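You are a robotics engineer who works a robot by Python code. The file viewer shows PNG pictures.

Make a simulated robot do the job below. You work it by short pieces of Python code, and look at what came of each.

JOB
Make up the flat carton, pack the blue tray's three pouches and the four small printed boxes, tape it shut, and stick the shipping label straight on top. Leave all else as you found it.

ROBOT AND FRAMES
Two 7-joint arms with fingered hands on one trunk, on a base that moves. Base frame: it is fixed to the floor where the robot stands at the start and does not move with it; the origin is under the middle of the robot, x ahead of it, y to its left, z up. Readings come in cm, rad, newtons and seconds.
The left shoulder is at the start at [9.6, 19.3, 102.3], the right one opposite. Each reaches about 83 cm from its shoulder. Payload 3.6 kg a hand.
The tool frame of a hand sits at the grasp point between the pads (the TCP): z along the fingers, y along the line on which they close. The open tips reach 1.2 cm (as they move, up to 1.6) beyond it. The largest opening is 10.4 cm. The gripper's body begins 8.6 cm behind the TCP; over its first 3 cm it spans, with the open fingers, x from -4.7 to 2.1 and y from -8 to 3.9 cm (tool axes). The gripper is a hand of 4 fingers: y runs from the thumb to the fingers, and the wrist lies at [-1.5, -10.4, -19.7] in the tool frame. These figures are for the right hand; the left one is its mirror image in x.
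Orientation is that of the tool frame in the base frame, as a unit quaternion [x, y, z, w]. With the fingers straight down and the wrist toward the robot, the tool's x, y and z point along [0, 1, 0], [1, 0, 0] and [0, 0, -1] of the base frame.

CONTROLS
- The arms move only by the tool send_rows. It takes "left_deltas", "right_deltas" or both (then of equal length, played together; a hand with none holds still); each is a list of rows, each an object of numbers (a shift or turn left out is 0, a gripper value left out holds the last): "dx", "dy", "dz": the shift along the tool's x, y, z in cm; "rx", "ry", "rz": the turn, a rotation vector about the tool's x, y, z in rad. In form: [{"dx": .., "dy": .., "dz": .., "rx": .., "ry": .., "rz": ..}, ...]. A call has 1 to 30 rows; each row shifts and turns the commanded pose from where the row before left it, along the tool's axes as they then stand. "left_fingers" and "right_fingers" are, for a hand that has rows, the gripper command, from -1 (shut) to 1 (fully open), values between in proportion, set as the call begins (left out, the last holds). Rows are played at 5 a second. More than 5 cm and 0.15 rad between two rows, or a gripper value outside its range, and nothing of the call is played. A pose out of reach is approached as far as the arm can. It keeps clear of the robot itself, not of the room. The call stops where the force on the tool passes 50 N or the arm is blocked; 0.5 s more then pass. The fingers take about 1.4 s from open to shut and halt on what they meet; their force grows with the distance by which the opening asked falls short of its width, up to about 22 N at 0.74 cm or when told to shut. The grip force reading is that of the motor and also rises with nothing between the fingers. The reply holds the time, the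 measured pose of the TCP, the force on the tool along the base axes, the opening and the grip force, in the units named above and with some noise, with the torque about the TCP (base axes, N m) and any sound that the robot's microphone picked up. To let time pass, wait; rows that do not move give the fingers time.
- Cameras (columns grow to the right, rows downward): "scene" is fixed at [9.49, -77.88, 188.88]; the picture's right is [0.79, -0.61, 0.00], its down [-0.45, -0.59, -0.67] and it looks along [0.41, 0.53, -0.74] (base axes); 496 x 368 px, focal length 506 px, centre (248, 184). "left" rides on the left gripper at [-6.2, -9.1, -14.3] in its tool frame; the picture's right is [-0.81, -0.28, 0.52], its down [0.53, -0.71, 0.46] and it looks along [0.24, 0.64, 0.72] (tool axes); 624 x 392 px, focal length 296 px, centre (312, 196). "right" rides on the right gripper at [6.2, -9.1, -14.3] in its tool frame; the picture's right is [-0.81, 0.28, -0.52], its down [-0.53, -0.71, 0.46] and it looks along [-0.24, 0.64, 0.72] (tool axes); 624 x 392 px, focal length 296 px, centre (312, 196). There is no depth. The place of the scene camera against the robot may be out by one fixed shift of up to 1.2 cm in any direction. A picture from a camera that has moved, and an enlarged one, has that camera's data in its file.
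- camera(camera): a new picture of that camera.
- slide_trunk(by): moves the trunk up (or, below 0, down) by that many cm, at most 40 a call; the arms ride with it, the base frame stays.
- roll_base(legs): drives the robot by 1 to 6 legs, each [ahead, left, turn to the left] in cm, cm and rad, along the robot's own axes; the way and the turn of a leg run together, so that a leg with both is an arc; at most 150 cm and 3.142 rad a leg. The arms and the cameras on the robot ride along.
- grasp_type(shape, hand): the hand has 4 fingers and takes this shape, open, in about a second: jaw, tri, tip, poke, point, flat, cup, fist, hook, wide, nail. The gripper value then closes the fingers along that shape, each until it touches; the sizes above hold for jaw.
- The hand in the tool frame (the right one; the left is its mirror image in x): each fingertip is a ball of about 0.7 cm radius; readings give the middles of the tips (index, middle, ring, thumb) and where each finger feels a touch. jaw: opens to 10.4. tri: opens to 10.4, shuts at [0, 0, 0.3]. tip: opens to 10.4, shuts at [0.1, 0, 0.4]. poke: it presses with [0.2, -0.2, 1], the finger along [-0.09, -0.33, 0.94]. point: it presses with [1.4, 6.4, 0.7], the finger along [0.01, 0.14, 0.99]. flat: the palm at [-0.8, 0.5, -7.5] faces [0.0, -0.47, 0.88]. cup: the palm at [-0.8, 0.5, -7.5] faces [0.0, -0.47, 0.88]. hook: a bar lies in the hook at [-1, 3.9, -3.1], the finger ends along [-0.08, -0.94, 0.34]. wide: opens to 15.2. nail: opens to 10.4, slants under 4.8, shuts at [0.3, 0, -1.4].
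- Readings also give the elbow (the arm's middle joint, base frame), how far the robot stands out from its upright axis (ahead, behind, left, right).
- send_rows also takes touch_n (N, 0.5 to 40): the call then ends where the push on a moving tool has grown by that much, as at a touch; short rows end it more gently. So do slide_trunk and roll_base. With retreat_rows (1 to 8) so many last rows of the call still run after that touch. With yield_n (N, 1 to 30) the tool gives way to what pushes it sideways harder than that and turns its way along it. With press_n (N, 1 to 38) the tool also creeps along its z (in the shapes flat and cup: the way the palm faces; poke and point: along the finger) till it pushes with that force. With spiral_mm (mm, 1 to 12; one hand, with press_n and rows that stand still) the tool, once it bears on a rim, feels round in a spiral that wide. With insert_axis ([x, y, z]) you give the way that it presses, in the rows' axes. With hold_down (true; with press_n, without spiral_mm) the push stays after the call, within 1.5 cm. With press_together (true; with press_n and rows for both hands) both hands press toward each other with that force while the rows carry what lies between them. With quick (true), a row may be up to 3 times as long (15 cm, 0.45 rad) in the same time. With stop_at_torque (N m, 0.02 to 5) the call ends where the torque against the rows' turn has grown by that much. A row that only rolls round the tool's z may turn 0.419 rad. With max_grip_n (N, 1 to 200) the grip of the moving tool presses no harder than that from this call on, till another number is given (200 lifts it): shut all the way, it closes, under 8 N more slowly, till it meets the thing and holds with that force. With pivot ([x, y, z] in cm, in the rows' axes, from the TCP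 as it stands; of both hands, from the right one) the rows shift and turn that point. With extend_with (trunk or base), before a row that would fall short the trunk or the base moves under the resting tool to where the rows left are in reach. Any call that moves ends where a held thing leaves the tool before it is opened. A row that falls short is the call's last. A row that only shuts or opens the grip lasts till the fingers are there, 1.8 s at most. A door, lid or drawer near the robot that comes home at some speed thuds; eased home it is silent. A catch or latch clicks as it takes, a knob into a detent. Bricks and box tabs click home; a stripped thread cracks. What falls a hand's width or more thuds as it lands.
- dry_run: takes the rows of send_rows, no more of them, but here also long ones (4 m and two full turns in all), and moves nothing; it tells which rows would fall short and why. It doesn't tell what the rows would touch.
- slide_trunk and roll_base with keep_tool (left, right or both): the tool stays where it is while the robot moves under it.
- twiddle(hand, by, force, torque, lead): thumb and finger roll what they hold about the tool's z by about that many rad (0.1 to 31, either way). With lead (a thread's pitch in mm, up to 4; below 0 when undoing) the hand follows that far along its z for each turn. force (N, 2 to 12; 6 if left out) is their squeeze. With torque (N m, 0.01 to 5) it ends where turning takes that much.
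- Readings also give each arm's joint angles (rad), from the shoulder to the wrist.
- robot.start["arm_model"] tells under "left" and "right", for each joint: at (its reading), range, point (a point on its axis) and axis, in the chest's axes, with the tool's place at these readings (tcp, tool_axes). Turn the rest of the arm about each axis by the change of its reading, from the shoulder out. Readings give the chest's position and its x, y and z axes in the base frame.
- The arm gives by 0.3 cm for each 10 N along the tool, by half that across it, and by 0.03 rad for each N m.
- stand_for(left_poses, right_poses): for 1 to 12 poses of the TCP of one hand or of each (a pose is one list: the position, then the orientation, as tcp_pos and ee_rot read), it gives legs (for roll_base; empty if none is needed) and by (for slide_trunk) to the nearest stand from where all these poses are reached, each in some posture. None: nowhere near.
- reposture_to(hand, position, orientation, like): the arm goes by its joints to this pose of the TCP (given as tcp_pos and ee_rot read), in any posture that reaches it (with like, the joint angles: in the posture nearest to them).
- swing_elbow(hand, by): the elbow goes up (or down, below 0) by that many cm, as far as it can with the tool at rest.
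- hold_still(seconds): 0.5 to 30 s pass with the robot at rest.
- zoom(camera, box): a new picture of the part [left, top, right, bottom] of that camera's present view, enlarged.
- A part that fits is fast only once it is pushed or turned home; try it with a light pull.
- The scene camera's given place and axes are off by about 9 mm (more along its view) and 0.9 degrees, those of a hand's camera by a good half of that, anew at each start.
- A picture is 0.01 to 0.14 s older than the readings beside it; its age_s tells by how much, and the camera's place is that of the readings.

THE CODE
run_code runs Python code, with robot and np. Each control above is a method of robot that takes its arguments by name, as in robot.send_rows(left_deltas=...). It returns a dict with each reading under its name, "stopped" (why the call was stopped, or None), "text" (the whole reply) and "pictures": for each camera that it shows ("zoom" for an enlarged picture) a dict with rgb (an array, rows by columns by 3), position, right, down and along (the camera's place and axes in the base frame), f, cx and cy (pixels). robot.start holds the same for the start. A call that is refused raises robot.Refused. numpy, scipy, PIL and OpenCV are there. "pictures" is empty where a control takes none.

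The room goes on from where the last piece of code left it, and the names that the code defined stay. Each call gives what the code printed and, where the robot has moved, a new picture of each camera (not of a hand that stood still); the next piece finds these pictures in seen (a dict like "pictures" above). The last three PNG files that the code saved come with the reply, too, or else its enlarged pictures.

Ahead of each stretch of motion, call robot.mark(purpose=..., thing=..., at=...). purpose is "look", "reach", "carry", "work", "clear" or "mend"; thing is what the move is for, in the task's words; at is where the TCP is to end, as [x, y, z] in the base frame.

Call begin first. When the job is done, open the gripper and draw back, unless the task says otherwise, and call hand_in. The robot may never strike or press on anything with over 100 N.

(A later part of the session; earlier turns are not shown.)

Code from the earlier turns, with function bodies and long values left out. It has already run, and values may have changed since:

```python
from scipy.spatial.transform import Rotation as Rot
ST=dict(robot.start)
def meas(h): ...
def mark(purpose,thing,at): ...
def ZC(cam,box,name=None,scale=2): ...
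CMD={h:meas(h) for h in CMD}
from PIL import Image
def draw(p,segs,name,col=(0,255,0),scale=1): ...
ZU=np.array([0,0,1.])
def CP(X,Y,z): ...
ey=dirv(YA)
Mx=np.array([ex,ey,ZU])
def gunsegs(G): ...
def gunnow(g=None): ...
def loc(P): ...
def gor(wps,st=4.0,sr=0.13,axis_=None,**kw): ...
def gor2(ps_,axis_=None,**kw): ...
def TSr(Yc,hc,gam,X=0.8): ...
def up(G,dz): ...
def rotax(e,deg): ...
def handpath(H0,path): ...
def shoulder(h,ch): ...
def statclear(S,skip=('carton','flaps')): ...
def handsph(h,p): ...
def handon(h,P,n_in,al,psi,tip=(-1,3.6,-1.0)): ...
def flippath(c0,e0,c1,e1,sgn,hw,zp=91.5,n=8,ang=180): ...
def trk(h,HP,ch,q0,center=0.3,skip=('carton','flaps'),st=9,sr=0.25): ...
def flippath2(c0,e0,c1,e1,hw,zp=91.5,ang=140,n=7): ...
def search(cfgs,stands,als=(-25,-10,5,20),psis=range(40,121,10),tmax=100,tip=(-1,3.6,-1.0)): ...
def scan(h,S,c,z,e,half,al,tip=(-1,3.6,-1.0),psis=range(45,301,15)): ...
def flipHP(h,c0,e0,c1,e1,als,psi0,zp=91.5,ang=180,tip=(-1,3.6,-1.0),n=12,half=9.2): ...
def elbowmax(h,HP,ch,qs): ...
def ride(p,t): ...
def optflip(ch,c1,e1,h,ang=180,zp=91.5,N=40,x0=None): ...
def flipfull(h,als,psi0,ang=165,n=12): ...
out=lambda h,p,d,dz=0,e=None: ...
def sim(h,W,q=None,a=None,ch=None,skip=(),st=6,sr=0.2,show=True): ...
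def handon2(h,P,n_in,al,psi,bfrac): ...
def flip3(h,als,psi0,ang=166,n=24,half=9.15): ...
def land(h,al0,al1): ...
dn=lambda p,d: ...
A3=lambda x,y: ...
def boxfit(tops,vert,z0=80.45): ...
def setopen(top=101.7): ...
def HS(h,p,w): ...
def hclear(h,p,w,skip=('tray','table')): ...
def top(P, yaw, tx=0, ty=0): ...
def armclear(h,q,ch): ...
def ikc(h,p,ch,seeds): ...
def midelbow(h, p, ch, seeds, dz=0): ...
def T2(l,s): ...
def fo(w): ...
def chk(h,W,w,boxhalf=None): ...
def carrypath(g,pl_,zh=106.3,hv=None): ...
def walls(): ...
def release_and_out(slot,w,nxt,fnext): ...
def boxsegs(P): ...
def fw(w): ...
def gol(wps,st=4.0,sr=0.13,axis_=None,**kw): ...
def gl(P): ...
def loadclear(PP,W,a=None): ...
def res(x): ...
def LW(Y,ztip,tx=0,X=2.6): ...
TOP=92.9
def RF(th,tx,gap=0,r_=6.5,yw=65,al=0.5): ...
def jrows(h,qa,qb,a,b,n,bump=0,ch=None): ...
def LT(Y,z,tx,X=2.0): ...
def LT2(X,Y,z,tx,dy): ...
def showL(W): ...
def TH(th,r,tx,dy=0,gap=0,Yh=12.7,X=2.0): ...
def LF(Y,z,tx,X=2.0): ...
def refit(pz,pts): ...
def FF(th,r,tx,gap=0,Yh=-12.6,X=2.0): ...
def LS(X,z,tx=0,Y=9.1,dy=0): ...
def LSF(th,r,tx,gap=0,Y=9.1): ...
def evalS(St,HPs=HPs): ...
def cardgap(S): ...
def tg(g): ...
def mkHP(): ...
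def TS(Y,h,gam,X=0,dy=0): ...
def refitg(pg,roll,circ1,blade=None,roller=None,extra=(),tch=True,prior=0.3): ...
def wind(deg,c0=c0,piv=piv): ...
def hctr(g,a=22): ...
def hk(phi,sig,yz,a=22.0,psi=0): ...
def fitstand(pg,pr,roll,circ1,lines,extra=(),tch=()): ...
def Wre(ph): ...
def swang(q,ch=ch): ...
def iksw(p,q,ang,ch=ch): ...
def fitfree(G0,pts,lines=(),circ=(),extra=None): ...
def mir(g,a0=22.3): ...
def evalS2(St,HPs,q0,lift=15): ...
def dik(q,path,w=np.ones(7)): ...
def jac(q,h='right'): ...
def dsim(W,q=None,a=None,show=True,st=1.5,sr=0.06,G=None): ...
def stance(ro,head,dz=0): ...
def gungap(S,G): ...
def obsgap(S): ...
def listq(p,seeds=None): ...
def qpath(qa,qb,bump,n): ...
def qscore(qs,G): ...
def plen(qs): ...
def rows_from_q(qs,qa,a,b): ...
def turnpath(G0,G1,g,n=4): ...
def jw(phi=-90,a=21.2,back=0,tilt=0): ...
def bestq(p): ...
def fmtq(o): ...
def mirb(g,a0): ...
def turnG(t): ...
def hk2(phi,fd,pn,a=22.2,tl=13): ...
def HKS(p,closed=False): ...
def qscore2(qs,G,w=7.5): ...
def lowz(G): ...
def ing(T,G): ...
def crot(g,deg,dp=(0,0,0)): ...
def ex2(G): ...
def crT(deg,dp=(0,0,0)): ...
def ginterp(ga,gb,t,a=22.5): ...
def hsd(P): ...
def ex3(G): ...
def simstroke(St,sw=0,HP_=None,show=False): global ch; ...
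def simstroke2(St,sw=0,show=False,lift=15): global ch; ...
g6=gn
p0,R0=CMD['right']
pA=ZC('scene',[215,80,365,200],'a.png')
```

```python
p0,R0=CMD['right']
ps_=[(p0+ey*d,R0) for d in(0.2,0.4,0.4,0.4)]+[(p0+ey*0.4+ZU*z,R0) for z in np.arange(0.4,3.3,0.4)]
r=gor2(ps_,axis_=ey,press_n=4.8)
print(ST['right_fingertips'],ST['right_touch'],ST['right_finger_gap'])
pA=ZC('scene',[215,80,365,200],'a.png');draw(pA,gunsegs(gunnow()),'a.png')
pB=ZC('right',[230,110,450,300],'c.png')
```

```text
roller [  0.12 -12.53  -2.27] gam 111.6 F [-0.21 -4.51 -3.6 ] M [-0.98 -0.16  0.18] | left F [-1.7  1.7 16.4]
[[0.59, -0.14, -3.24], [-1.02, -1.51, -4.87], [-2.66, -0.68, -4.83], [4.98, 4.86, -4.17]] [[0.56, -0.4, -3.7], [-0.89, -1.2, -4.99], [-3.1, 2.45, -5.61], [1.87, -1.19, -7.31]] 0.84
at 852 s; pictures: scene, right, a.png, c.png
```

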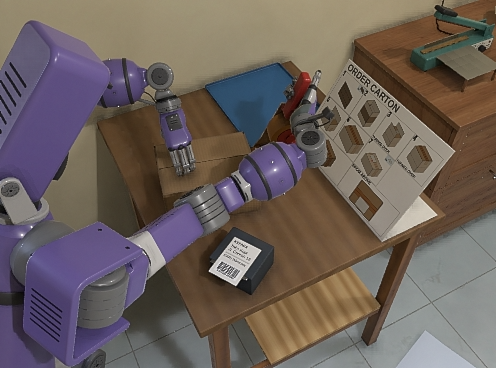

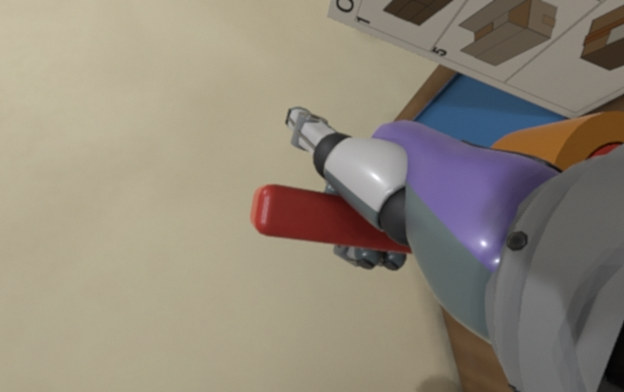

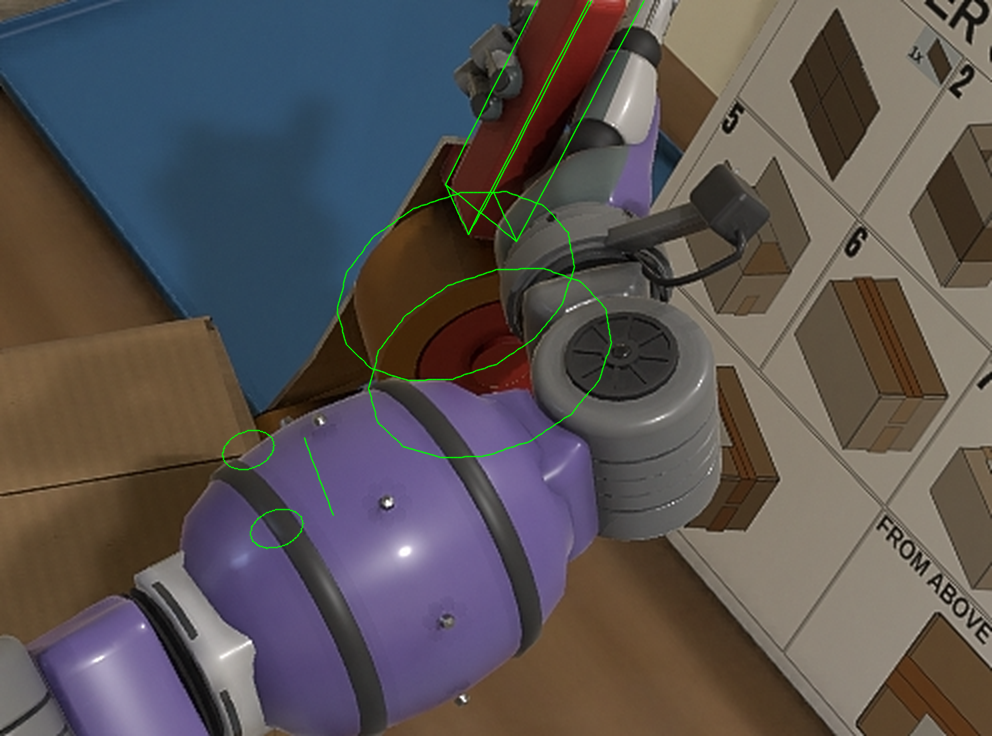

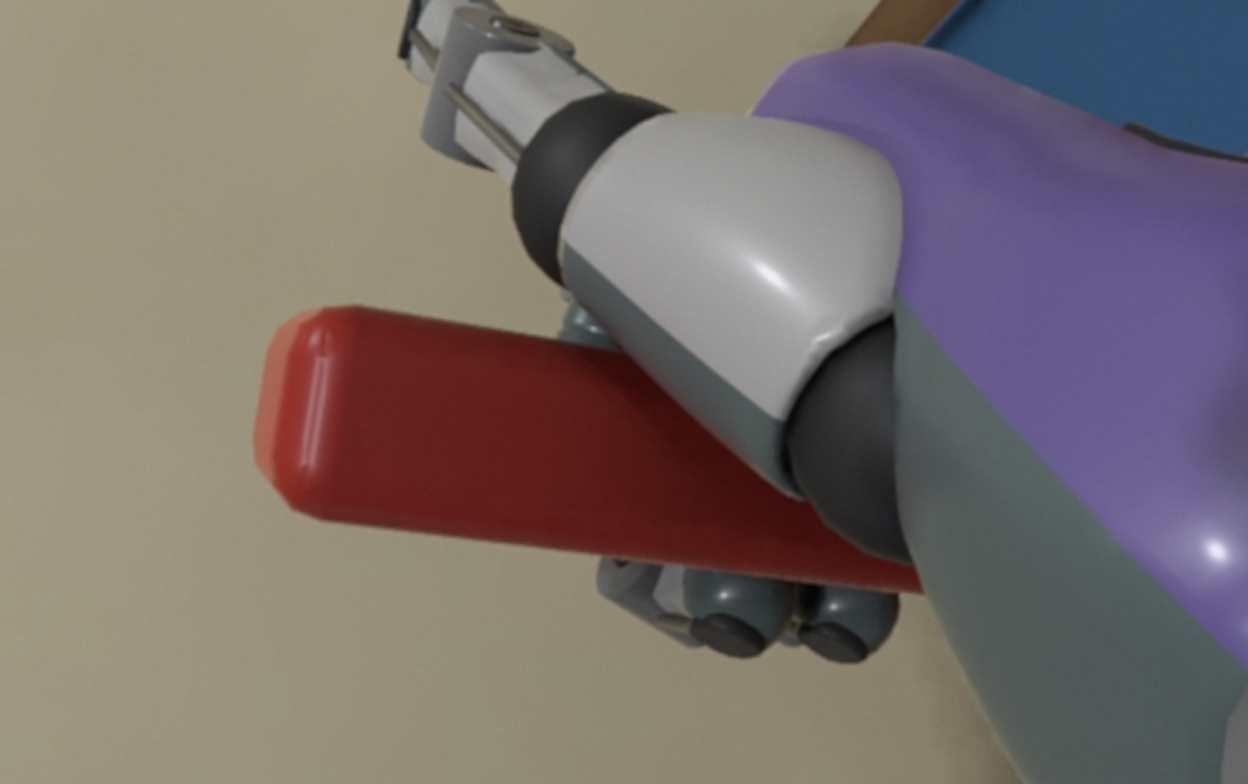

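```python
print(r['text'])
pA=ZC('scene',[225,70,345,170],'a.png')
pD=ZC('scene',[240,125,280,165],'b.png')
pE=ZC('right',[420,60,624,260],'c.png')
```

```text
clock: 851.6
left_tcp_pos: [52.06, 8.63, 94.22]
left_ee_rot: [0.991, -0.134, 0.008, 0.004]
left_force: [-2.3, -0.8, 16.4]
left_still pressing with: 16
left_moment: [-0.25, -0.01, -0.02]
left_finger_gap: 5.97
left_grasp_force: 0.0
left_shape: wide
left_fingertips: [[-0.58, 3.66, 0.47], [1.16, 3.65, 0.43], [2.68, 3.74, 0.04], [-0.06, -3.76, 0.29]]
left_touch: [-, [0.68, 3.57, 1.26], -, [-0.42, -4.19, 1.05]]
left_joint angles: [1.936, 0.476, -1.457, 1.234, 2.089, -1.463, -1.428]
left_elbow: [28.66, 28.75, 113.81]
right_tcp_pos: [81.05, -0.02, 113.85]
right_ee_rot: [-0.461, -0.262, -0.401, 0.747]
right_force: [4.0, -2.1, -3.6]
right_moment: [-0.27, -0.95, 0.18]
right_finger_gap: 0.84
right_grasp_force: 21.9
right_shape: hook
right_fingertips: [[0.59, -0.14, -3.24], [-1.02, -1.51, -4.87], [-2.66, -0.68, -4.83], [4.98, 4.86, -4.17]]
right_touch: [[0.56, -0.4, -3.7], [-0.89, -1.2, -4.99], [-3.1, 2.45, -5.61], [1.87, -1.19, -7.31]]
right_joint angles: [1.627, -0.141, 0.782, 0.857, 0.803, -1.21, 0.876]
right_elbow: [43.31, -17.47, 105.81]
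right joints allow a turn about the tool's z of: [0.524, -0.873]
trunk travel left (down, up): [-40.2, 13.4]
robot x, y, heading: [3.71, -11.78, 0.3]
stands out: [83.7, 26.0, 38.0, 33.2]
chest position: [8.61, -10.46, 117.87]
chest axes: [[0.843, 0.2623, -0.4696], [-0.297, 0.9549, 0.0003], [0.4485, 0.1392, 0.8829]]
stops so far: 1
at 852 s; pictures: a.png, b.png, c.png
```

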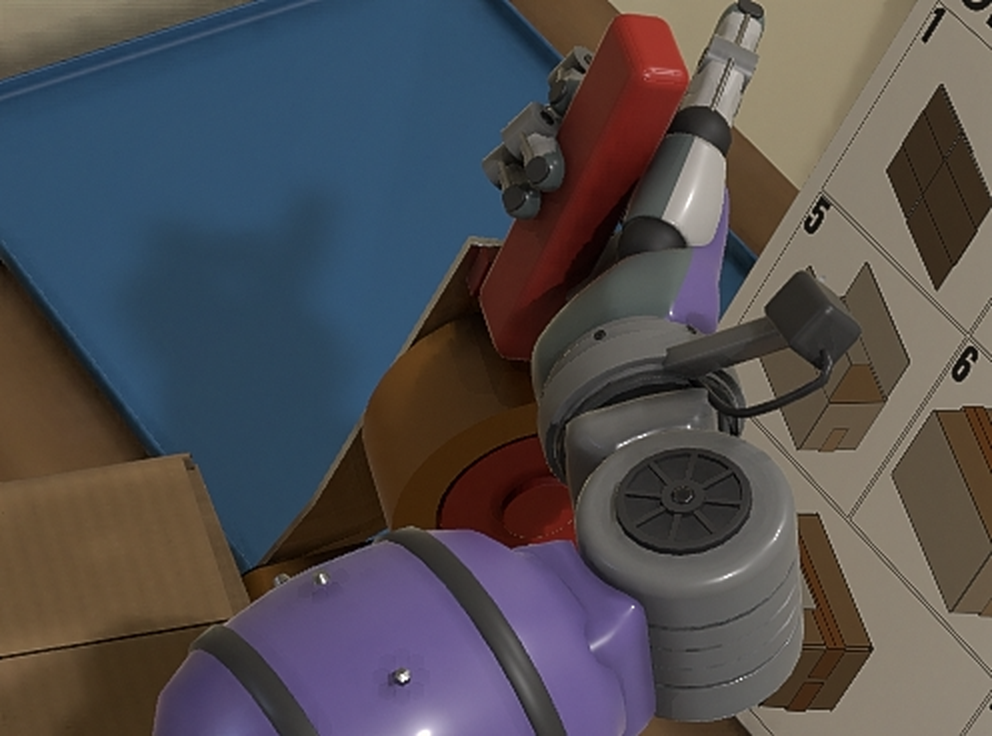

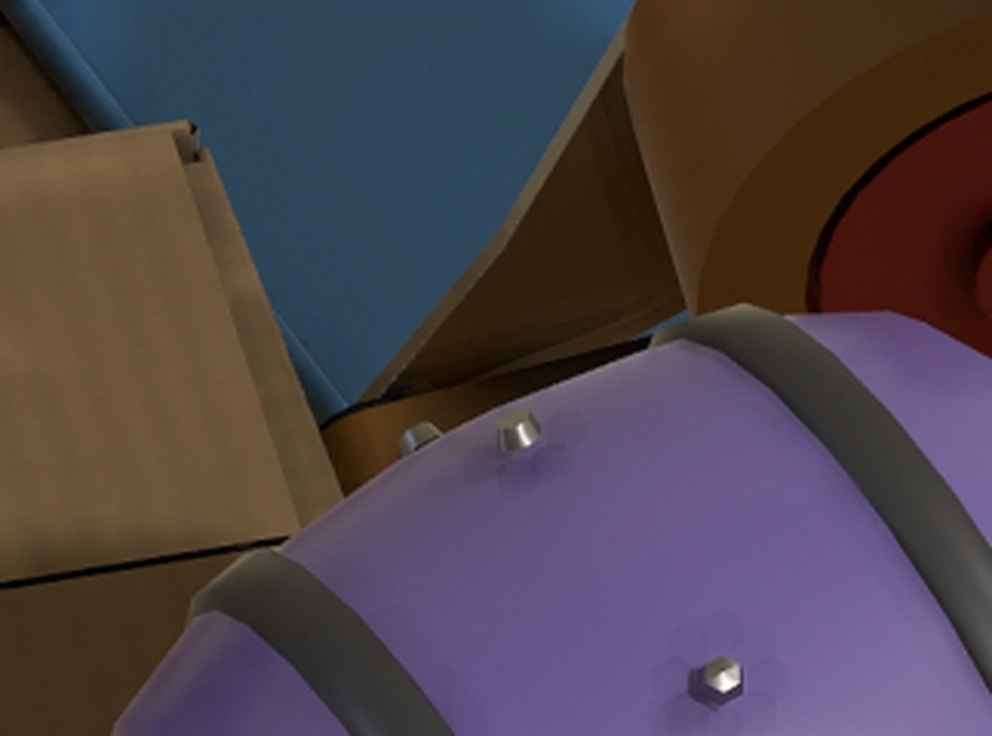

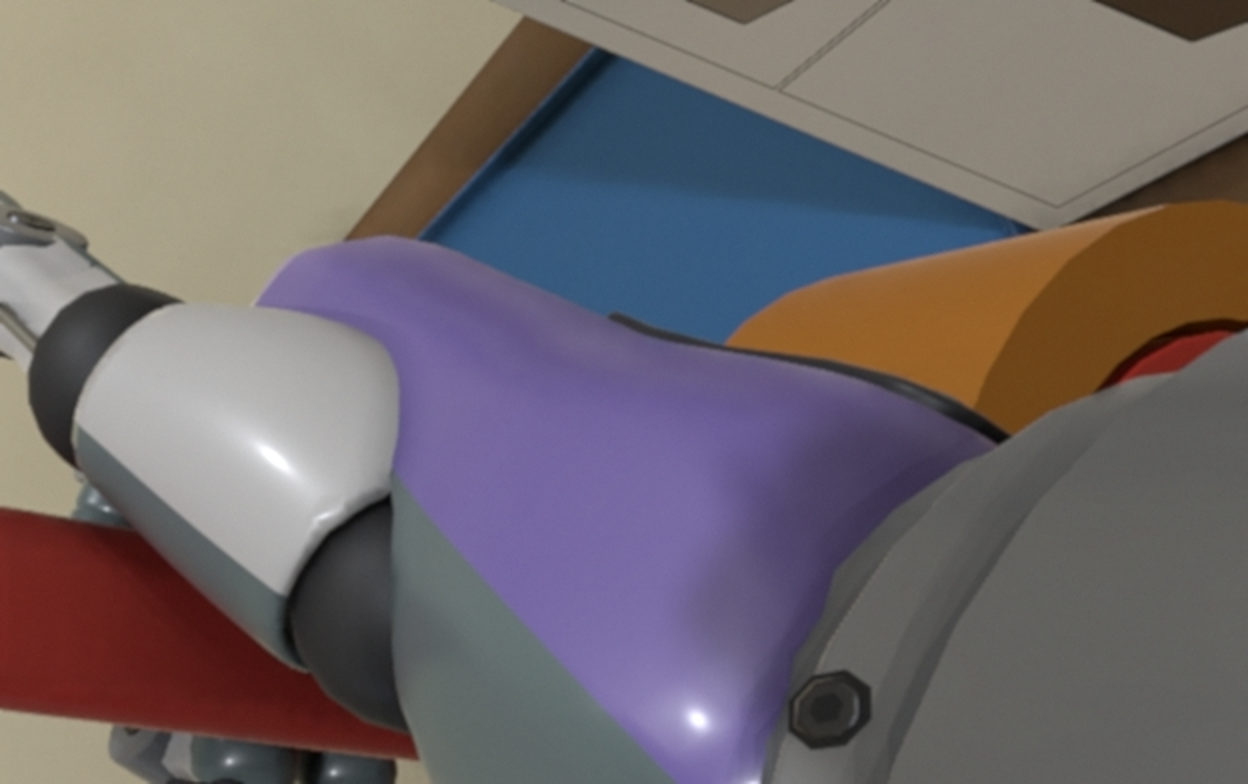

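```python
circ=[(pA,[(392,520),(410,480),(450,440),(500,412),(535,405)],(10.5,5.95,-2.55,5.4)),(pA,[(365,420),(385,375),(430,335),(460,322)],(10.5,5.95,2.55,5.4)),
(pE,[(975,405),(1000,355),(1050,285),(1100,240),(1160,207),(1210,201),(1245,206)],(10.5,5.95,-2.55,5.4)),(pE,[(730,340),(770,300),(820,280)],(10.5,5.95,2.55,5.4)),
(pD,[(325,424),(350,405)],(0,0,2.55,1.2))]
lines=[(pA,[(490,280),(612,20)],((17,2.65,1.45),(29,2.65,1.45))),(pA,[(620,228),(685,95)],((17,4.55,-1.45),(29,4.55,-1.45))),
(pB,[(325,520),(915,592)],((17,2.6,-1.25),(29,2.6,-1.25))),(pB,[(360,306),(615,350)],((17,4.6,-1.25),(29,4.6,-1.25))),(pB,[(318,340),(308,470)],((29.05,2.55,-1.45),(29.05,4.65,-1.45)))]
pts=[(pA,np.array([648,73]),(29.0,2.7,-1.4))]
TC=[x for x in ST['right_touch'] if x]
for ex_ in (None,ex3):
    G=fitfree(gunnow(),pts,lines,circ,ex_)
    gn=ing(meas('right'),G);print('roller',loc(G[0])-[0,0,TOP],'c axis',Mx@G[1][:,2],'gam',np.degrees(np.arctan2(G[1][2,0],G[1][:,0]@ey)),'g',gn[0],hctr(gn),'vs g6',np.degrees(Rot.from_matrix(gn[1]@g6[1].T).as_rotvec()).round(1),np.round(ex3(G),2))
draw(pA,gunsegs(G),'a.png');draw(pE,gunsegs(G),'b.png');draw(pD,gunsegs(G)+[(CP(-9,-13,TOP),CP(9,-13,TOP)),(CP(0,-13,TOP),CP(0,0,TOP))],'c.png')
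```

```text
res [-0.17  0.04  0.12  0.07  0.06  0.07  0.04  0.13 -0.05 -0.    0.06 -0.02  0.19  0.09  0.04  0.02  0.17  0.08  0.19  0.3   0.43  0.15  0.1   0.04  0.03  0.02  0.06  0.12  0.09  0.07  0.09  0.12  0.11]
roller [  1.97 -14.29  -3.15] c axis [ 0.99 -0.    0.1 ] gam 105.84571770164291 g [24.99  1.34  5.32] [-1.73 -0.09 -6.27] vs g6 [-0.6 -6.1  5.8] [0.42 0.09 0.5  0.2 ]
res [-0.23 -0.01  0.11  0.03  0.01  0.    0.14  0.21  0.01  0.05  0.16  0.07  0.15  0.04  0.02  0.06  0.2   0.07  0.19  0.29  0.42  0.15  0.11  0.06  0.03  0.02  0.06  0.12  0.09  0.06  0.06  0.14  0.13
  0.23  0.16  0.33  0.28]
roller [  2.08 -14.32  -3.27] c axis [ 1.   -0.02  0.09] gam 105.86507892157893 g [25.14  1.2   5.11] [-1.81  0.1  -6.19] vs g6 [ 0.2 -5.9  5.8] [0.23 0.16 0.33 0.28]
at 852 s; pictures: a.png, b.png, c.png
```

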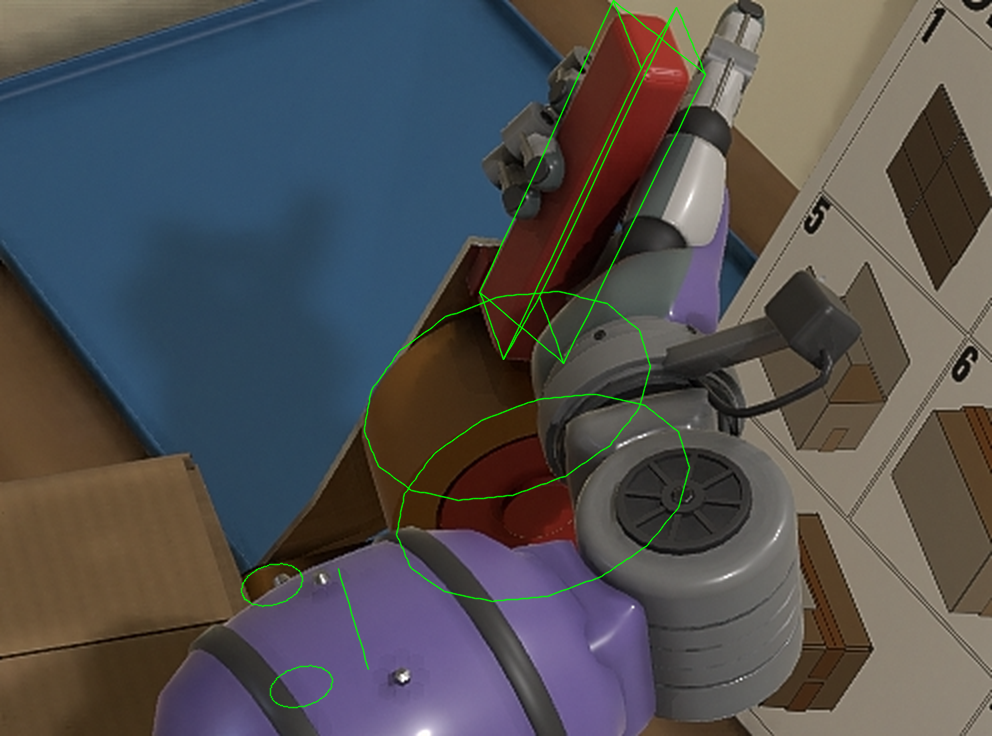

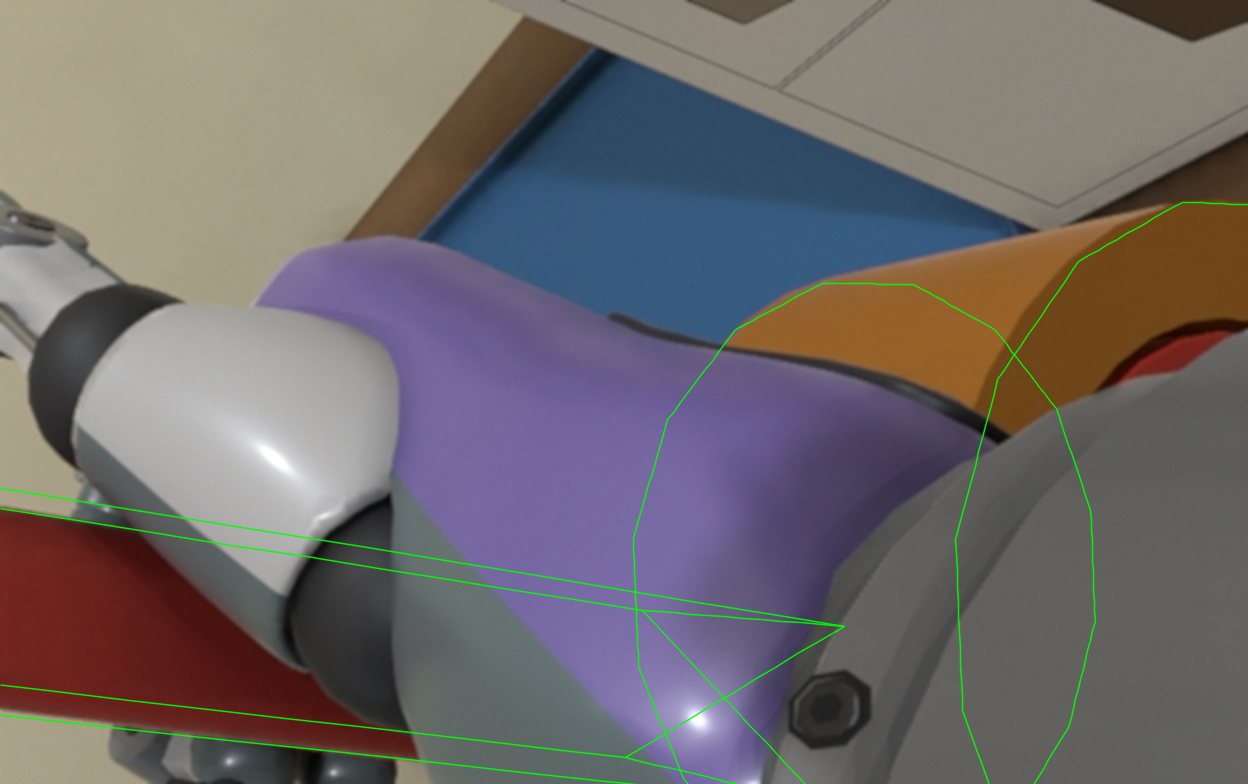

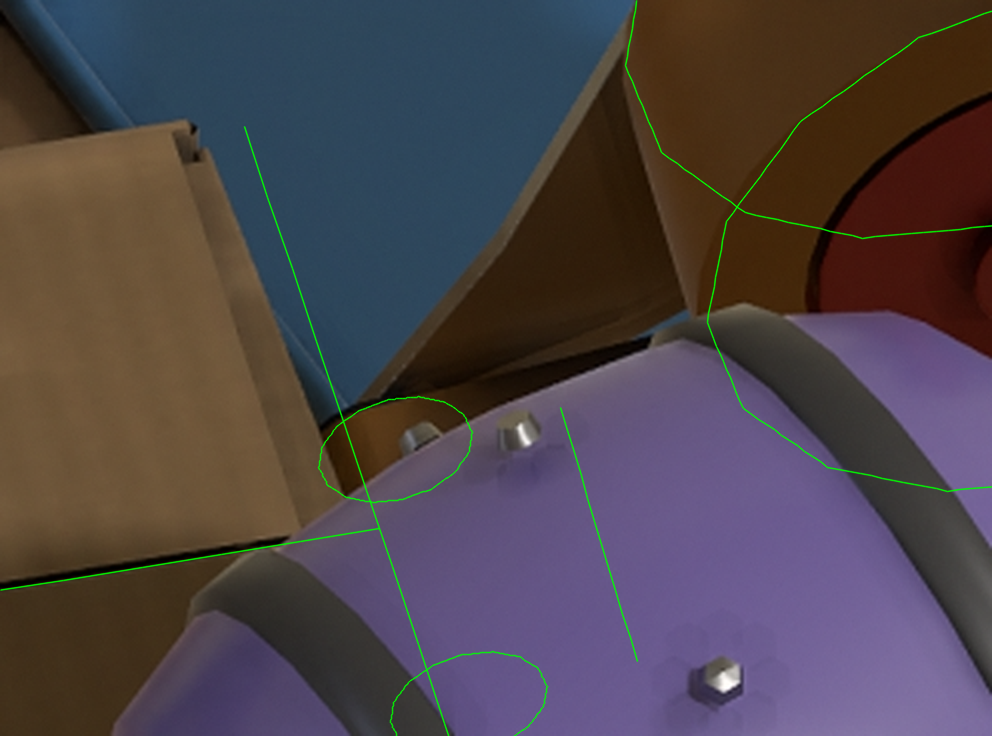

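```python
g7=gn;g_act=g7
p0,R0=CMD['right']
mark('mend','tape',TS(-14.3,-5,106,-0.3,1)[0])
W=[(p0-ey*1.3,R0),TS(-15.55,-5.0,106,-0.3,1)]
q=dsim(W)
r=gor(W,st=0.6,sr=0.03)
print(ST['right_joint angles'],ST['right_fingertips'],ST['right_touch'],ST['right_finger_gap'])
pA=ZC('scene',[225,70,345,170],'a.png');draw(pA,gunsegs(gunnow()),'a.png')
pE=ZC('right',[420,60,624,260],'b.png');draw(pE,gunsegs(gunnow()),'b.png')
pB=ZC('right',[230,110,450,300],'c.png');draw(pB,gunsegs(gunnow()),'c.png')
```

```text
[ 81.  13. 114.] [ 1.7 -0.1  0.8  0.8  0.8 -1.2  0.9] e0.0 m0.30 (13.2, 'carton') (15.5, 'carton', 17) elb [ 47. -11. 107.]
   [ 81.  13. 112.] [ 1.7 -0.1  0.8  0.7  0.8 -1.2  0.9] e0.0 m0.32 (13.4, 'carton') (15.7, 'carton', 16) elb [ 47. -12. 107.]
  > stops so far: 1
roller [ -0.13 -15.12  -5.04] gam 106.2 F [-0.71  0.11 -4.6 ] M [-0.01 -0.21  0.  ] | left F [-1.8  2.2 16.4]
[1.637, -0.019, 0.592, 0.71, 0.904, -1.164, 0.916] [[0.55, -0.15, -3.32], [-1.02, -1.51, -4.87], [-2.69, -0.84, -4.93], [4.98, 4.86, -4.17]] [[0.74, -0.32, -3.72], [-0.87, -1.22, -5.12], [-3.11, 2.24, -5.61], [1.8, -1.17, -7.28]] 0.76
at 853 s; pictures: scene, right, a.png, b.png, c.png
```

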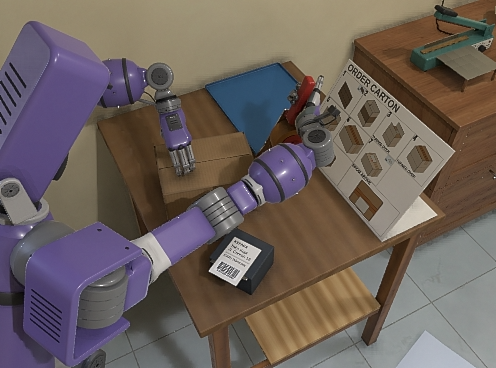

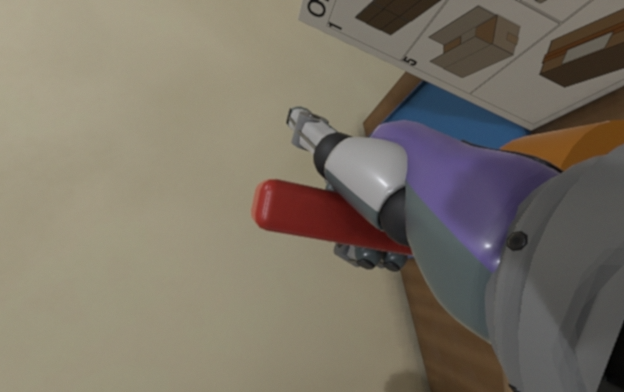

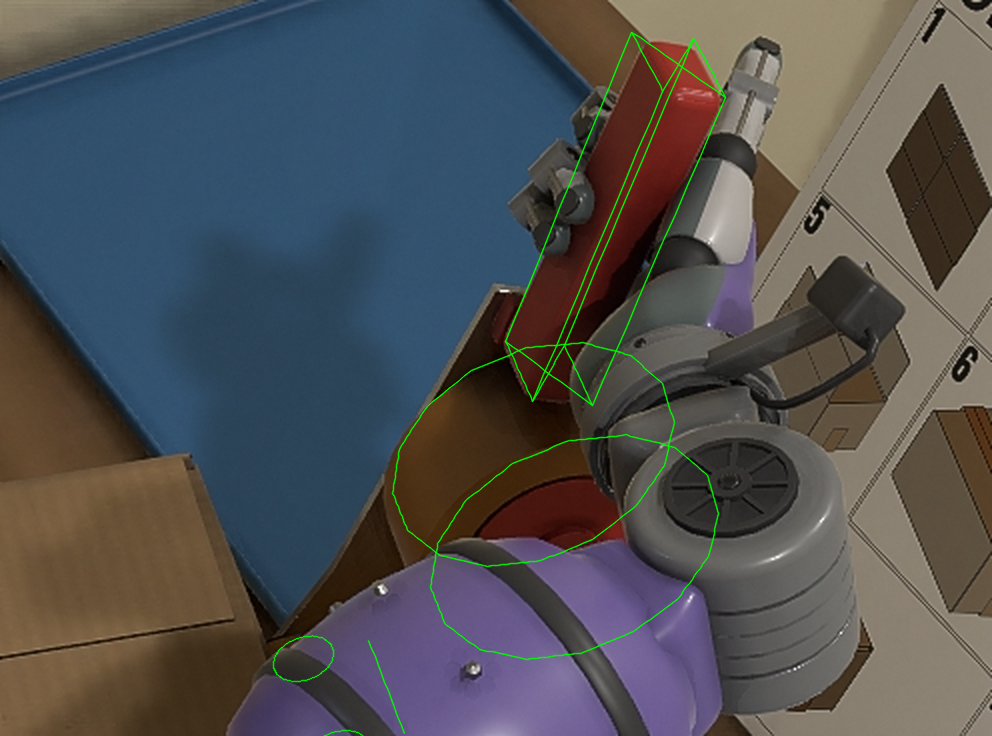

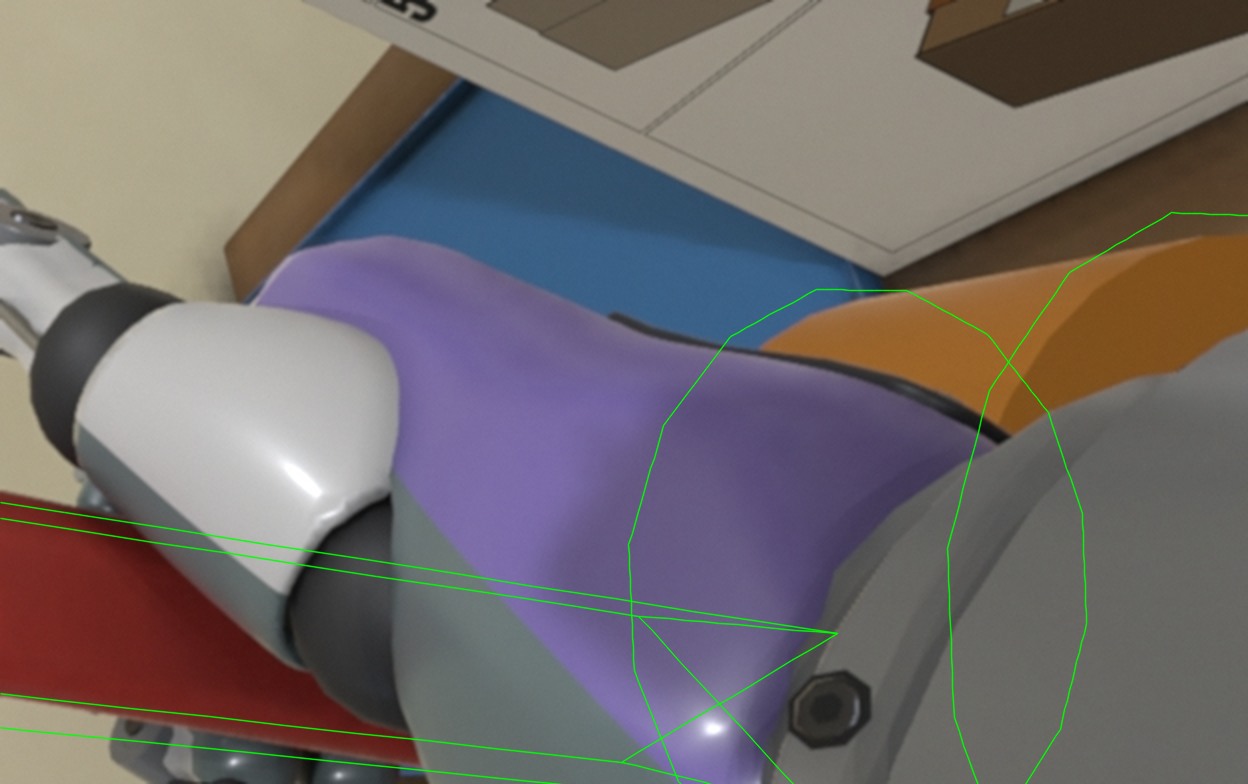

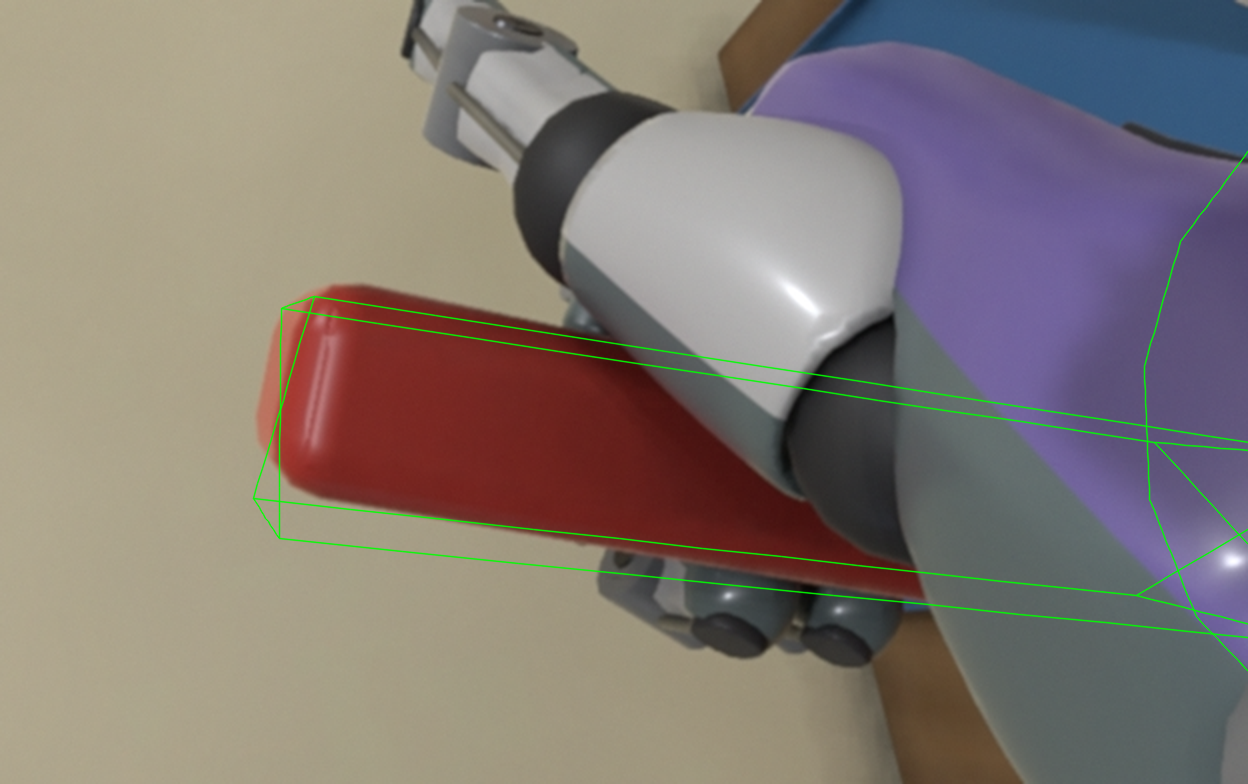

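```python
mark('work','tape',TS(13.3,-5,50)[0])
W=[TS(-13.6,-4.9,112,-0.3,1)];q=dsim(W)
r=gor(W,st=0.3,sr=0.015)
r=gor2([CMD['right']]*8,axis_=ey,press_n=5.5)
print(ST['right_joint angles'],ST['right_fingertips'],ST['right_touch'],ST['right_finger_gap'])
pA=ZC('scene',[225,70,345,170],'a.png');draw(pA,gunsegs(gunnow()),'a.png')
pE=ZC('right',[420,60,624,260],'b.png');draw(pE,gunsegs(gunnow()),'b.png')
pB=ZC('right',[230,110,450,300],'c.png');draw(pB,gunsegs(gunnow()),'c.png')
```

```text
[ 82.  13. 111.] [ 1.7 -0.   0.6  0.6  0.9 -1.2  1. ] e0.0 m0.39 (13.3, 'carton') (15.1, 'carton', 16) elb [ 48. -13. 107.]
  > heard: rip
  > stops so far: 1
roller [ -0.4  -14.21  -5.26] gam 110.1 F [ 0.11 -4.25 -3.9 ] M [-0.96 -0.12  0.32] | left F [-1.5  2.4 15.5]
  > right_mean force: [4.11, -2.04, -3.73]
roller [ -0.69 -14.1   -5.26] gam 110.0 F [-0.77 -5.21 -3.2 ] M [-1.05 -0.13  0.37] | left F [ 0.2  0.8 15.8]
[1.646, -0.005, 0.604, 0.663, 0.909, -1.168, 0.946] [[0.6, -0.31, -3.53], [-1.09, -1.64, -5.01], [-2.69, -0.84, -4.93], [4.98, 4.86, -4.17]] [[0.61, -0.52, -3.98], [-0.98, -1.37, -5.08], [-3.15, 2.29, -5.73], [1.58, -1.4, -7.38]] 0.76
at 858 s; pictures: scene, right, a.png, b.png, c.png
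```

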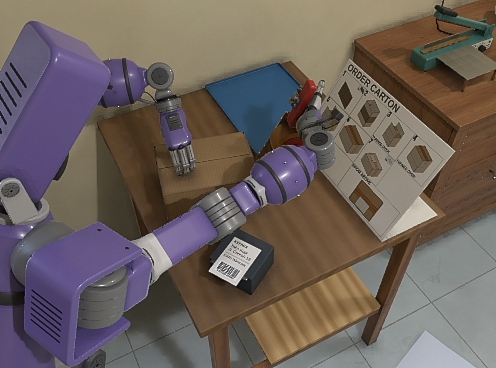

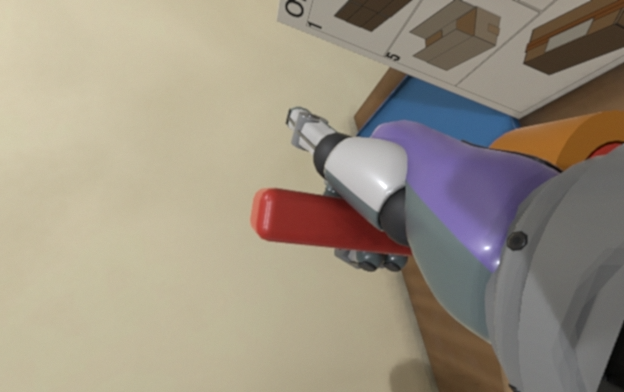

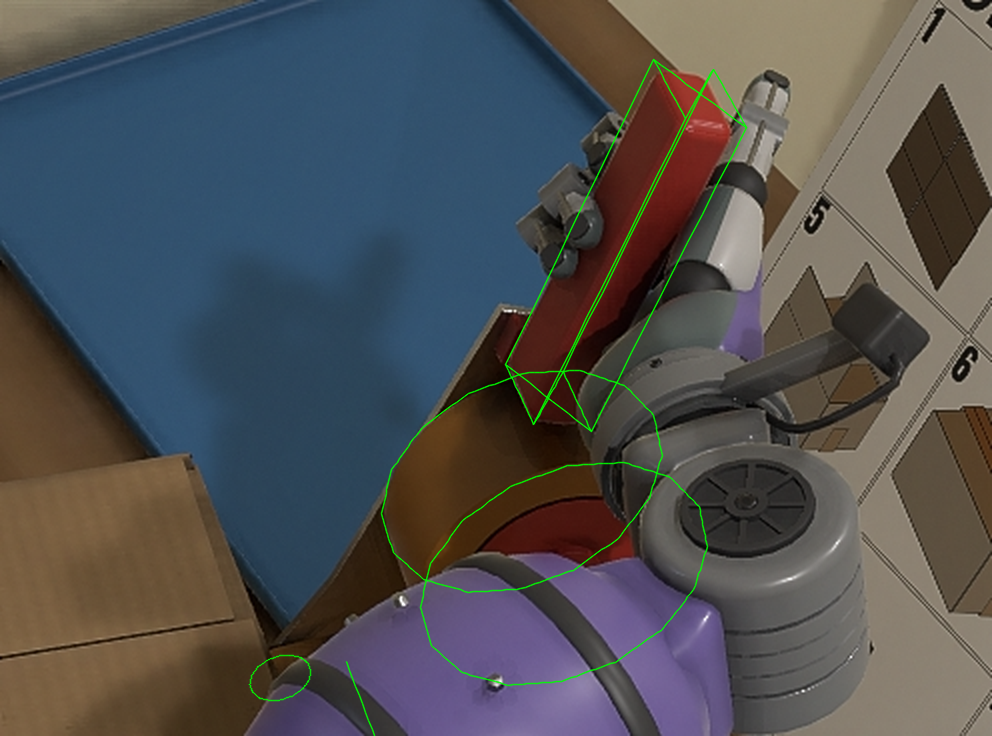

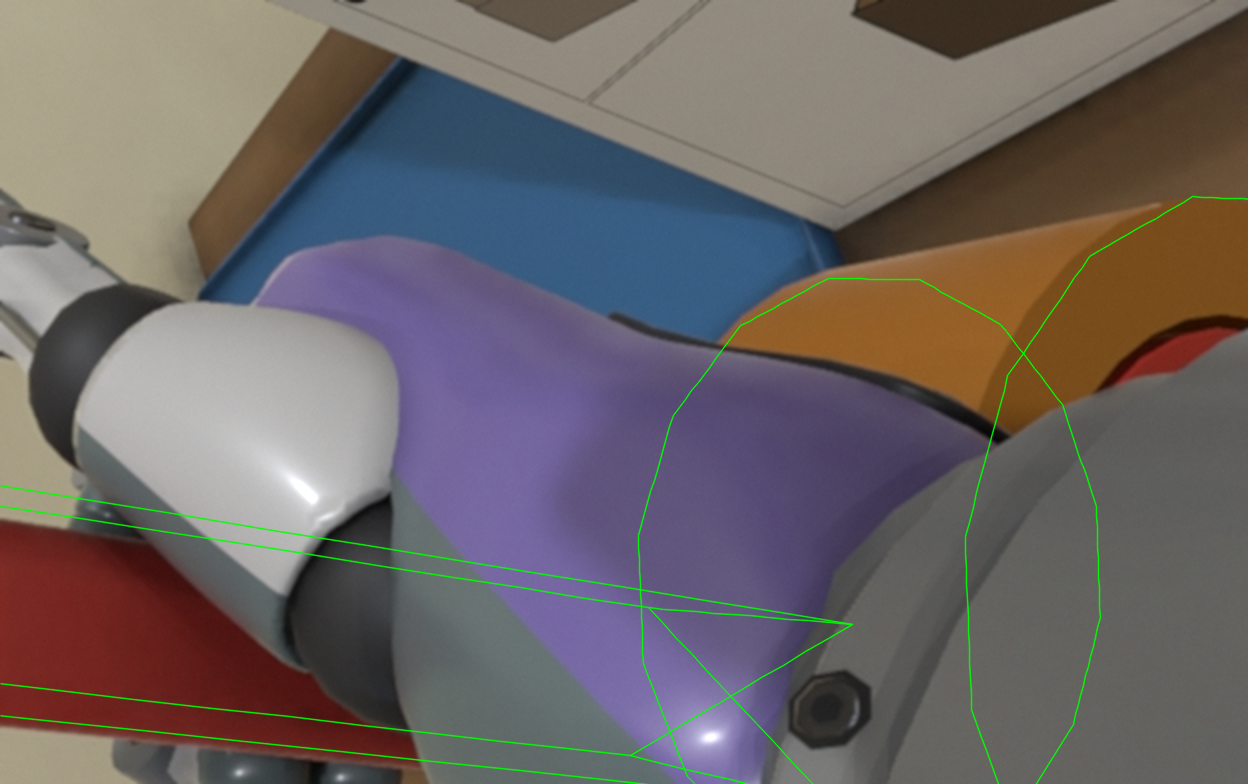

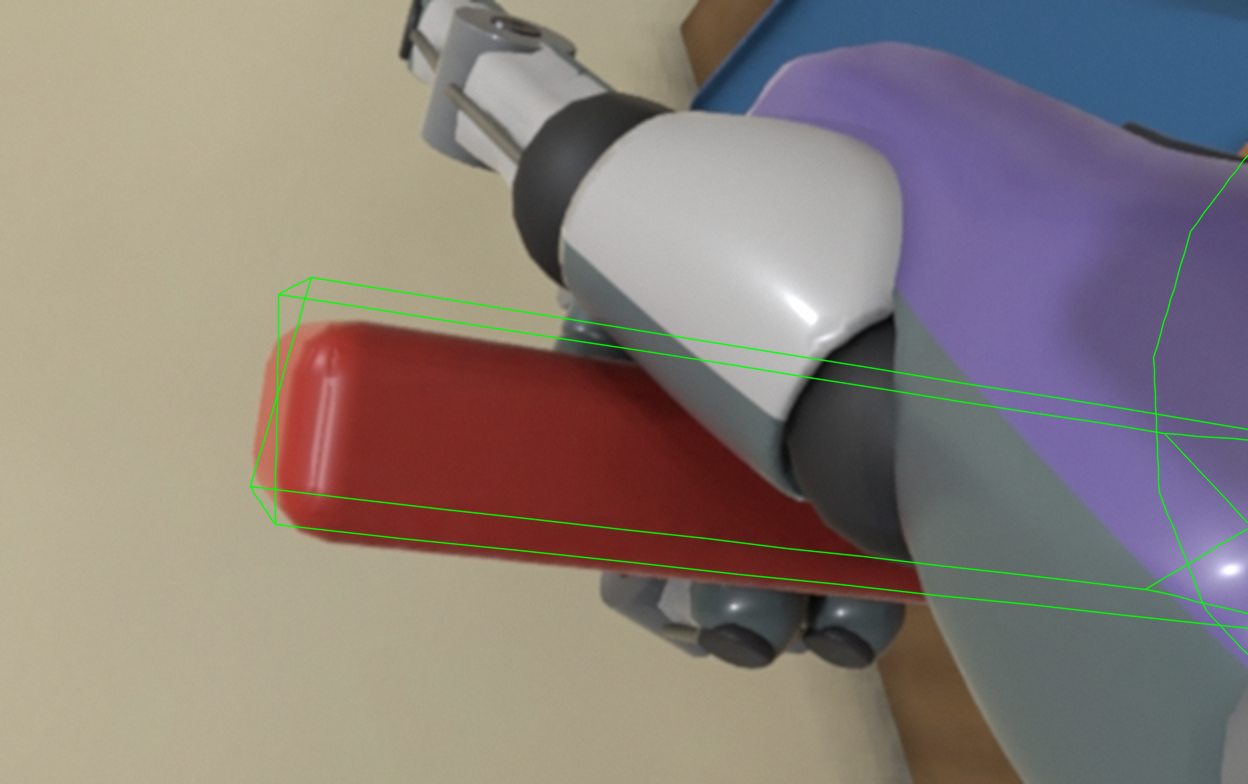

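```python
Image.fromarray(pA['rgb']).save('a.png');Image.fromarray(pE['rgb']).save('b.png')
pD=ZC('scene',[245,130,285,170],'c.png')
```

```text
at 858 s; pictures: a.png, b.png, c.png
```

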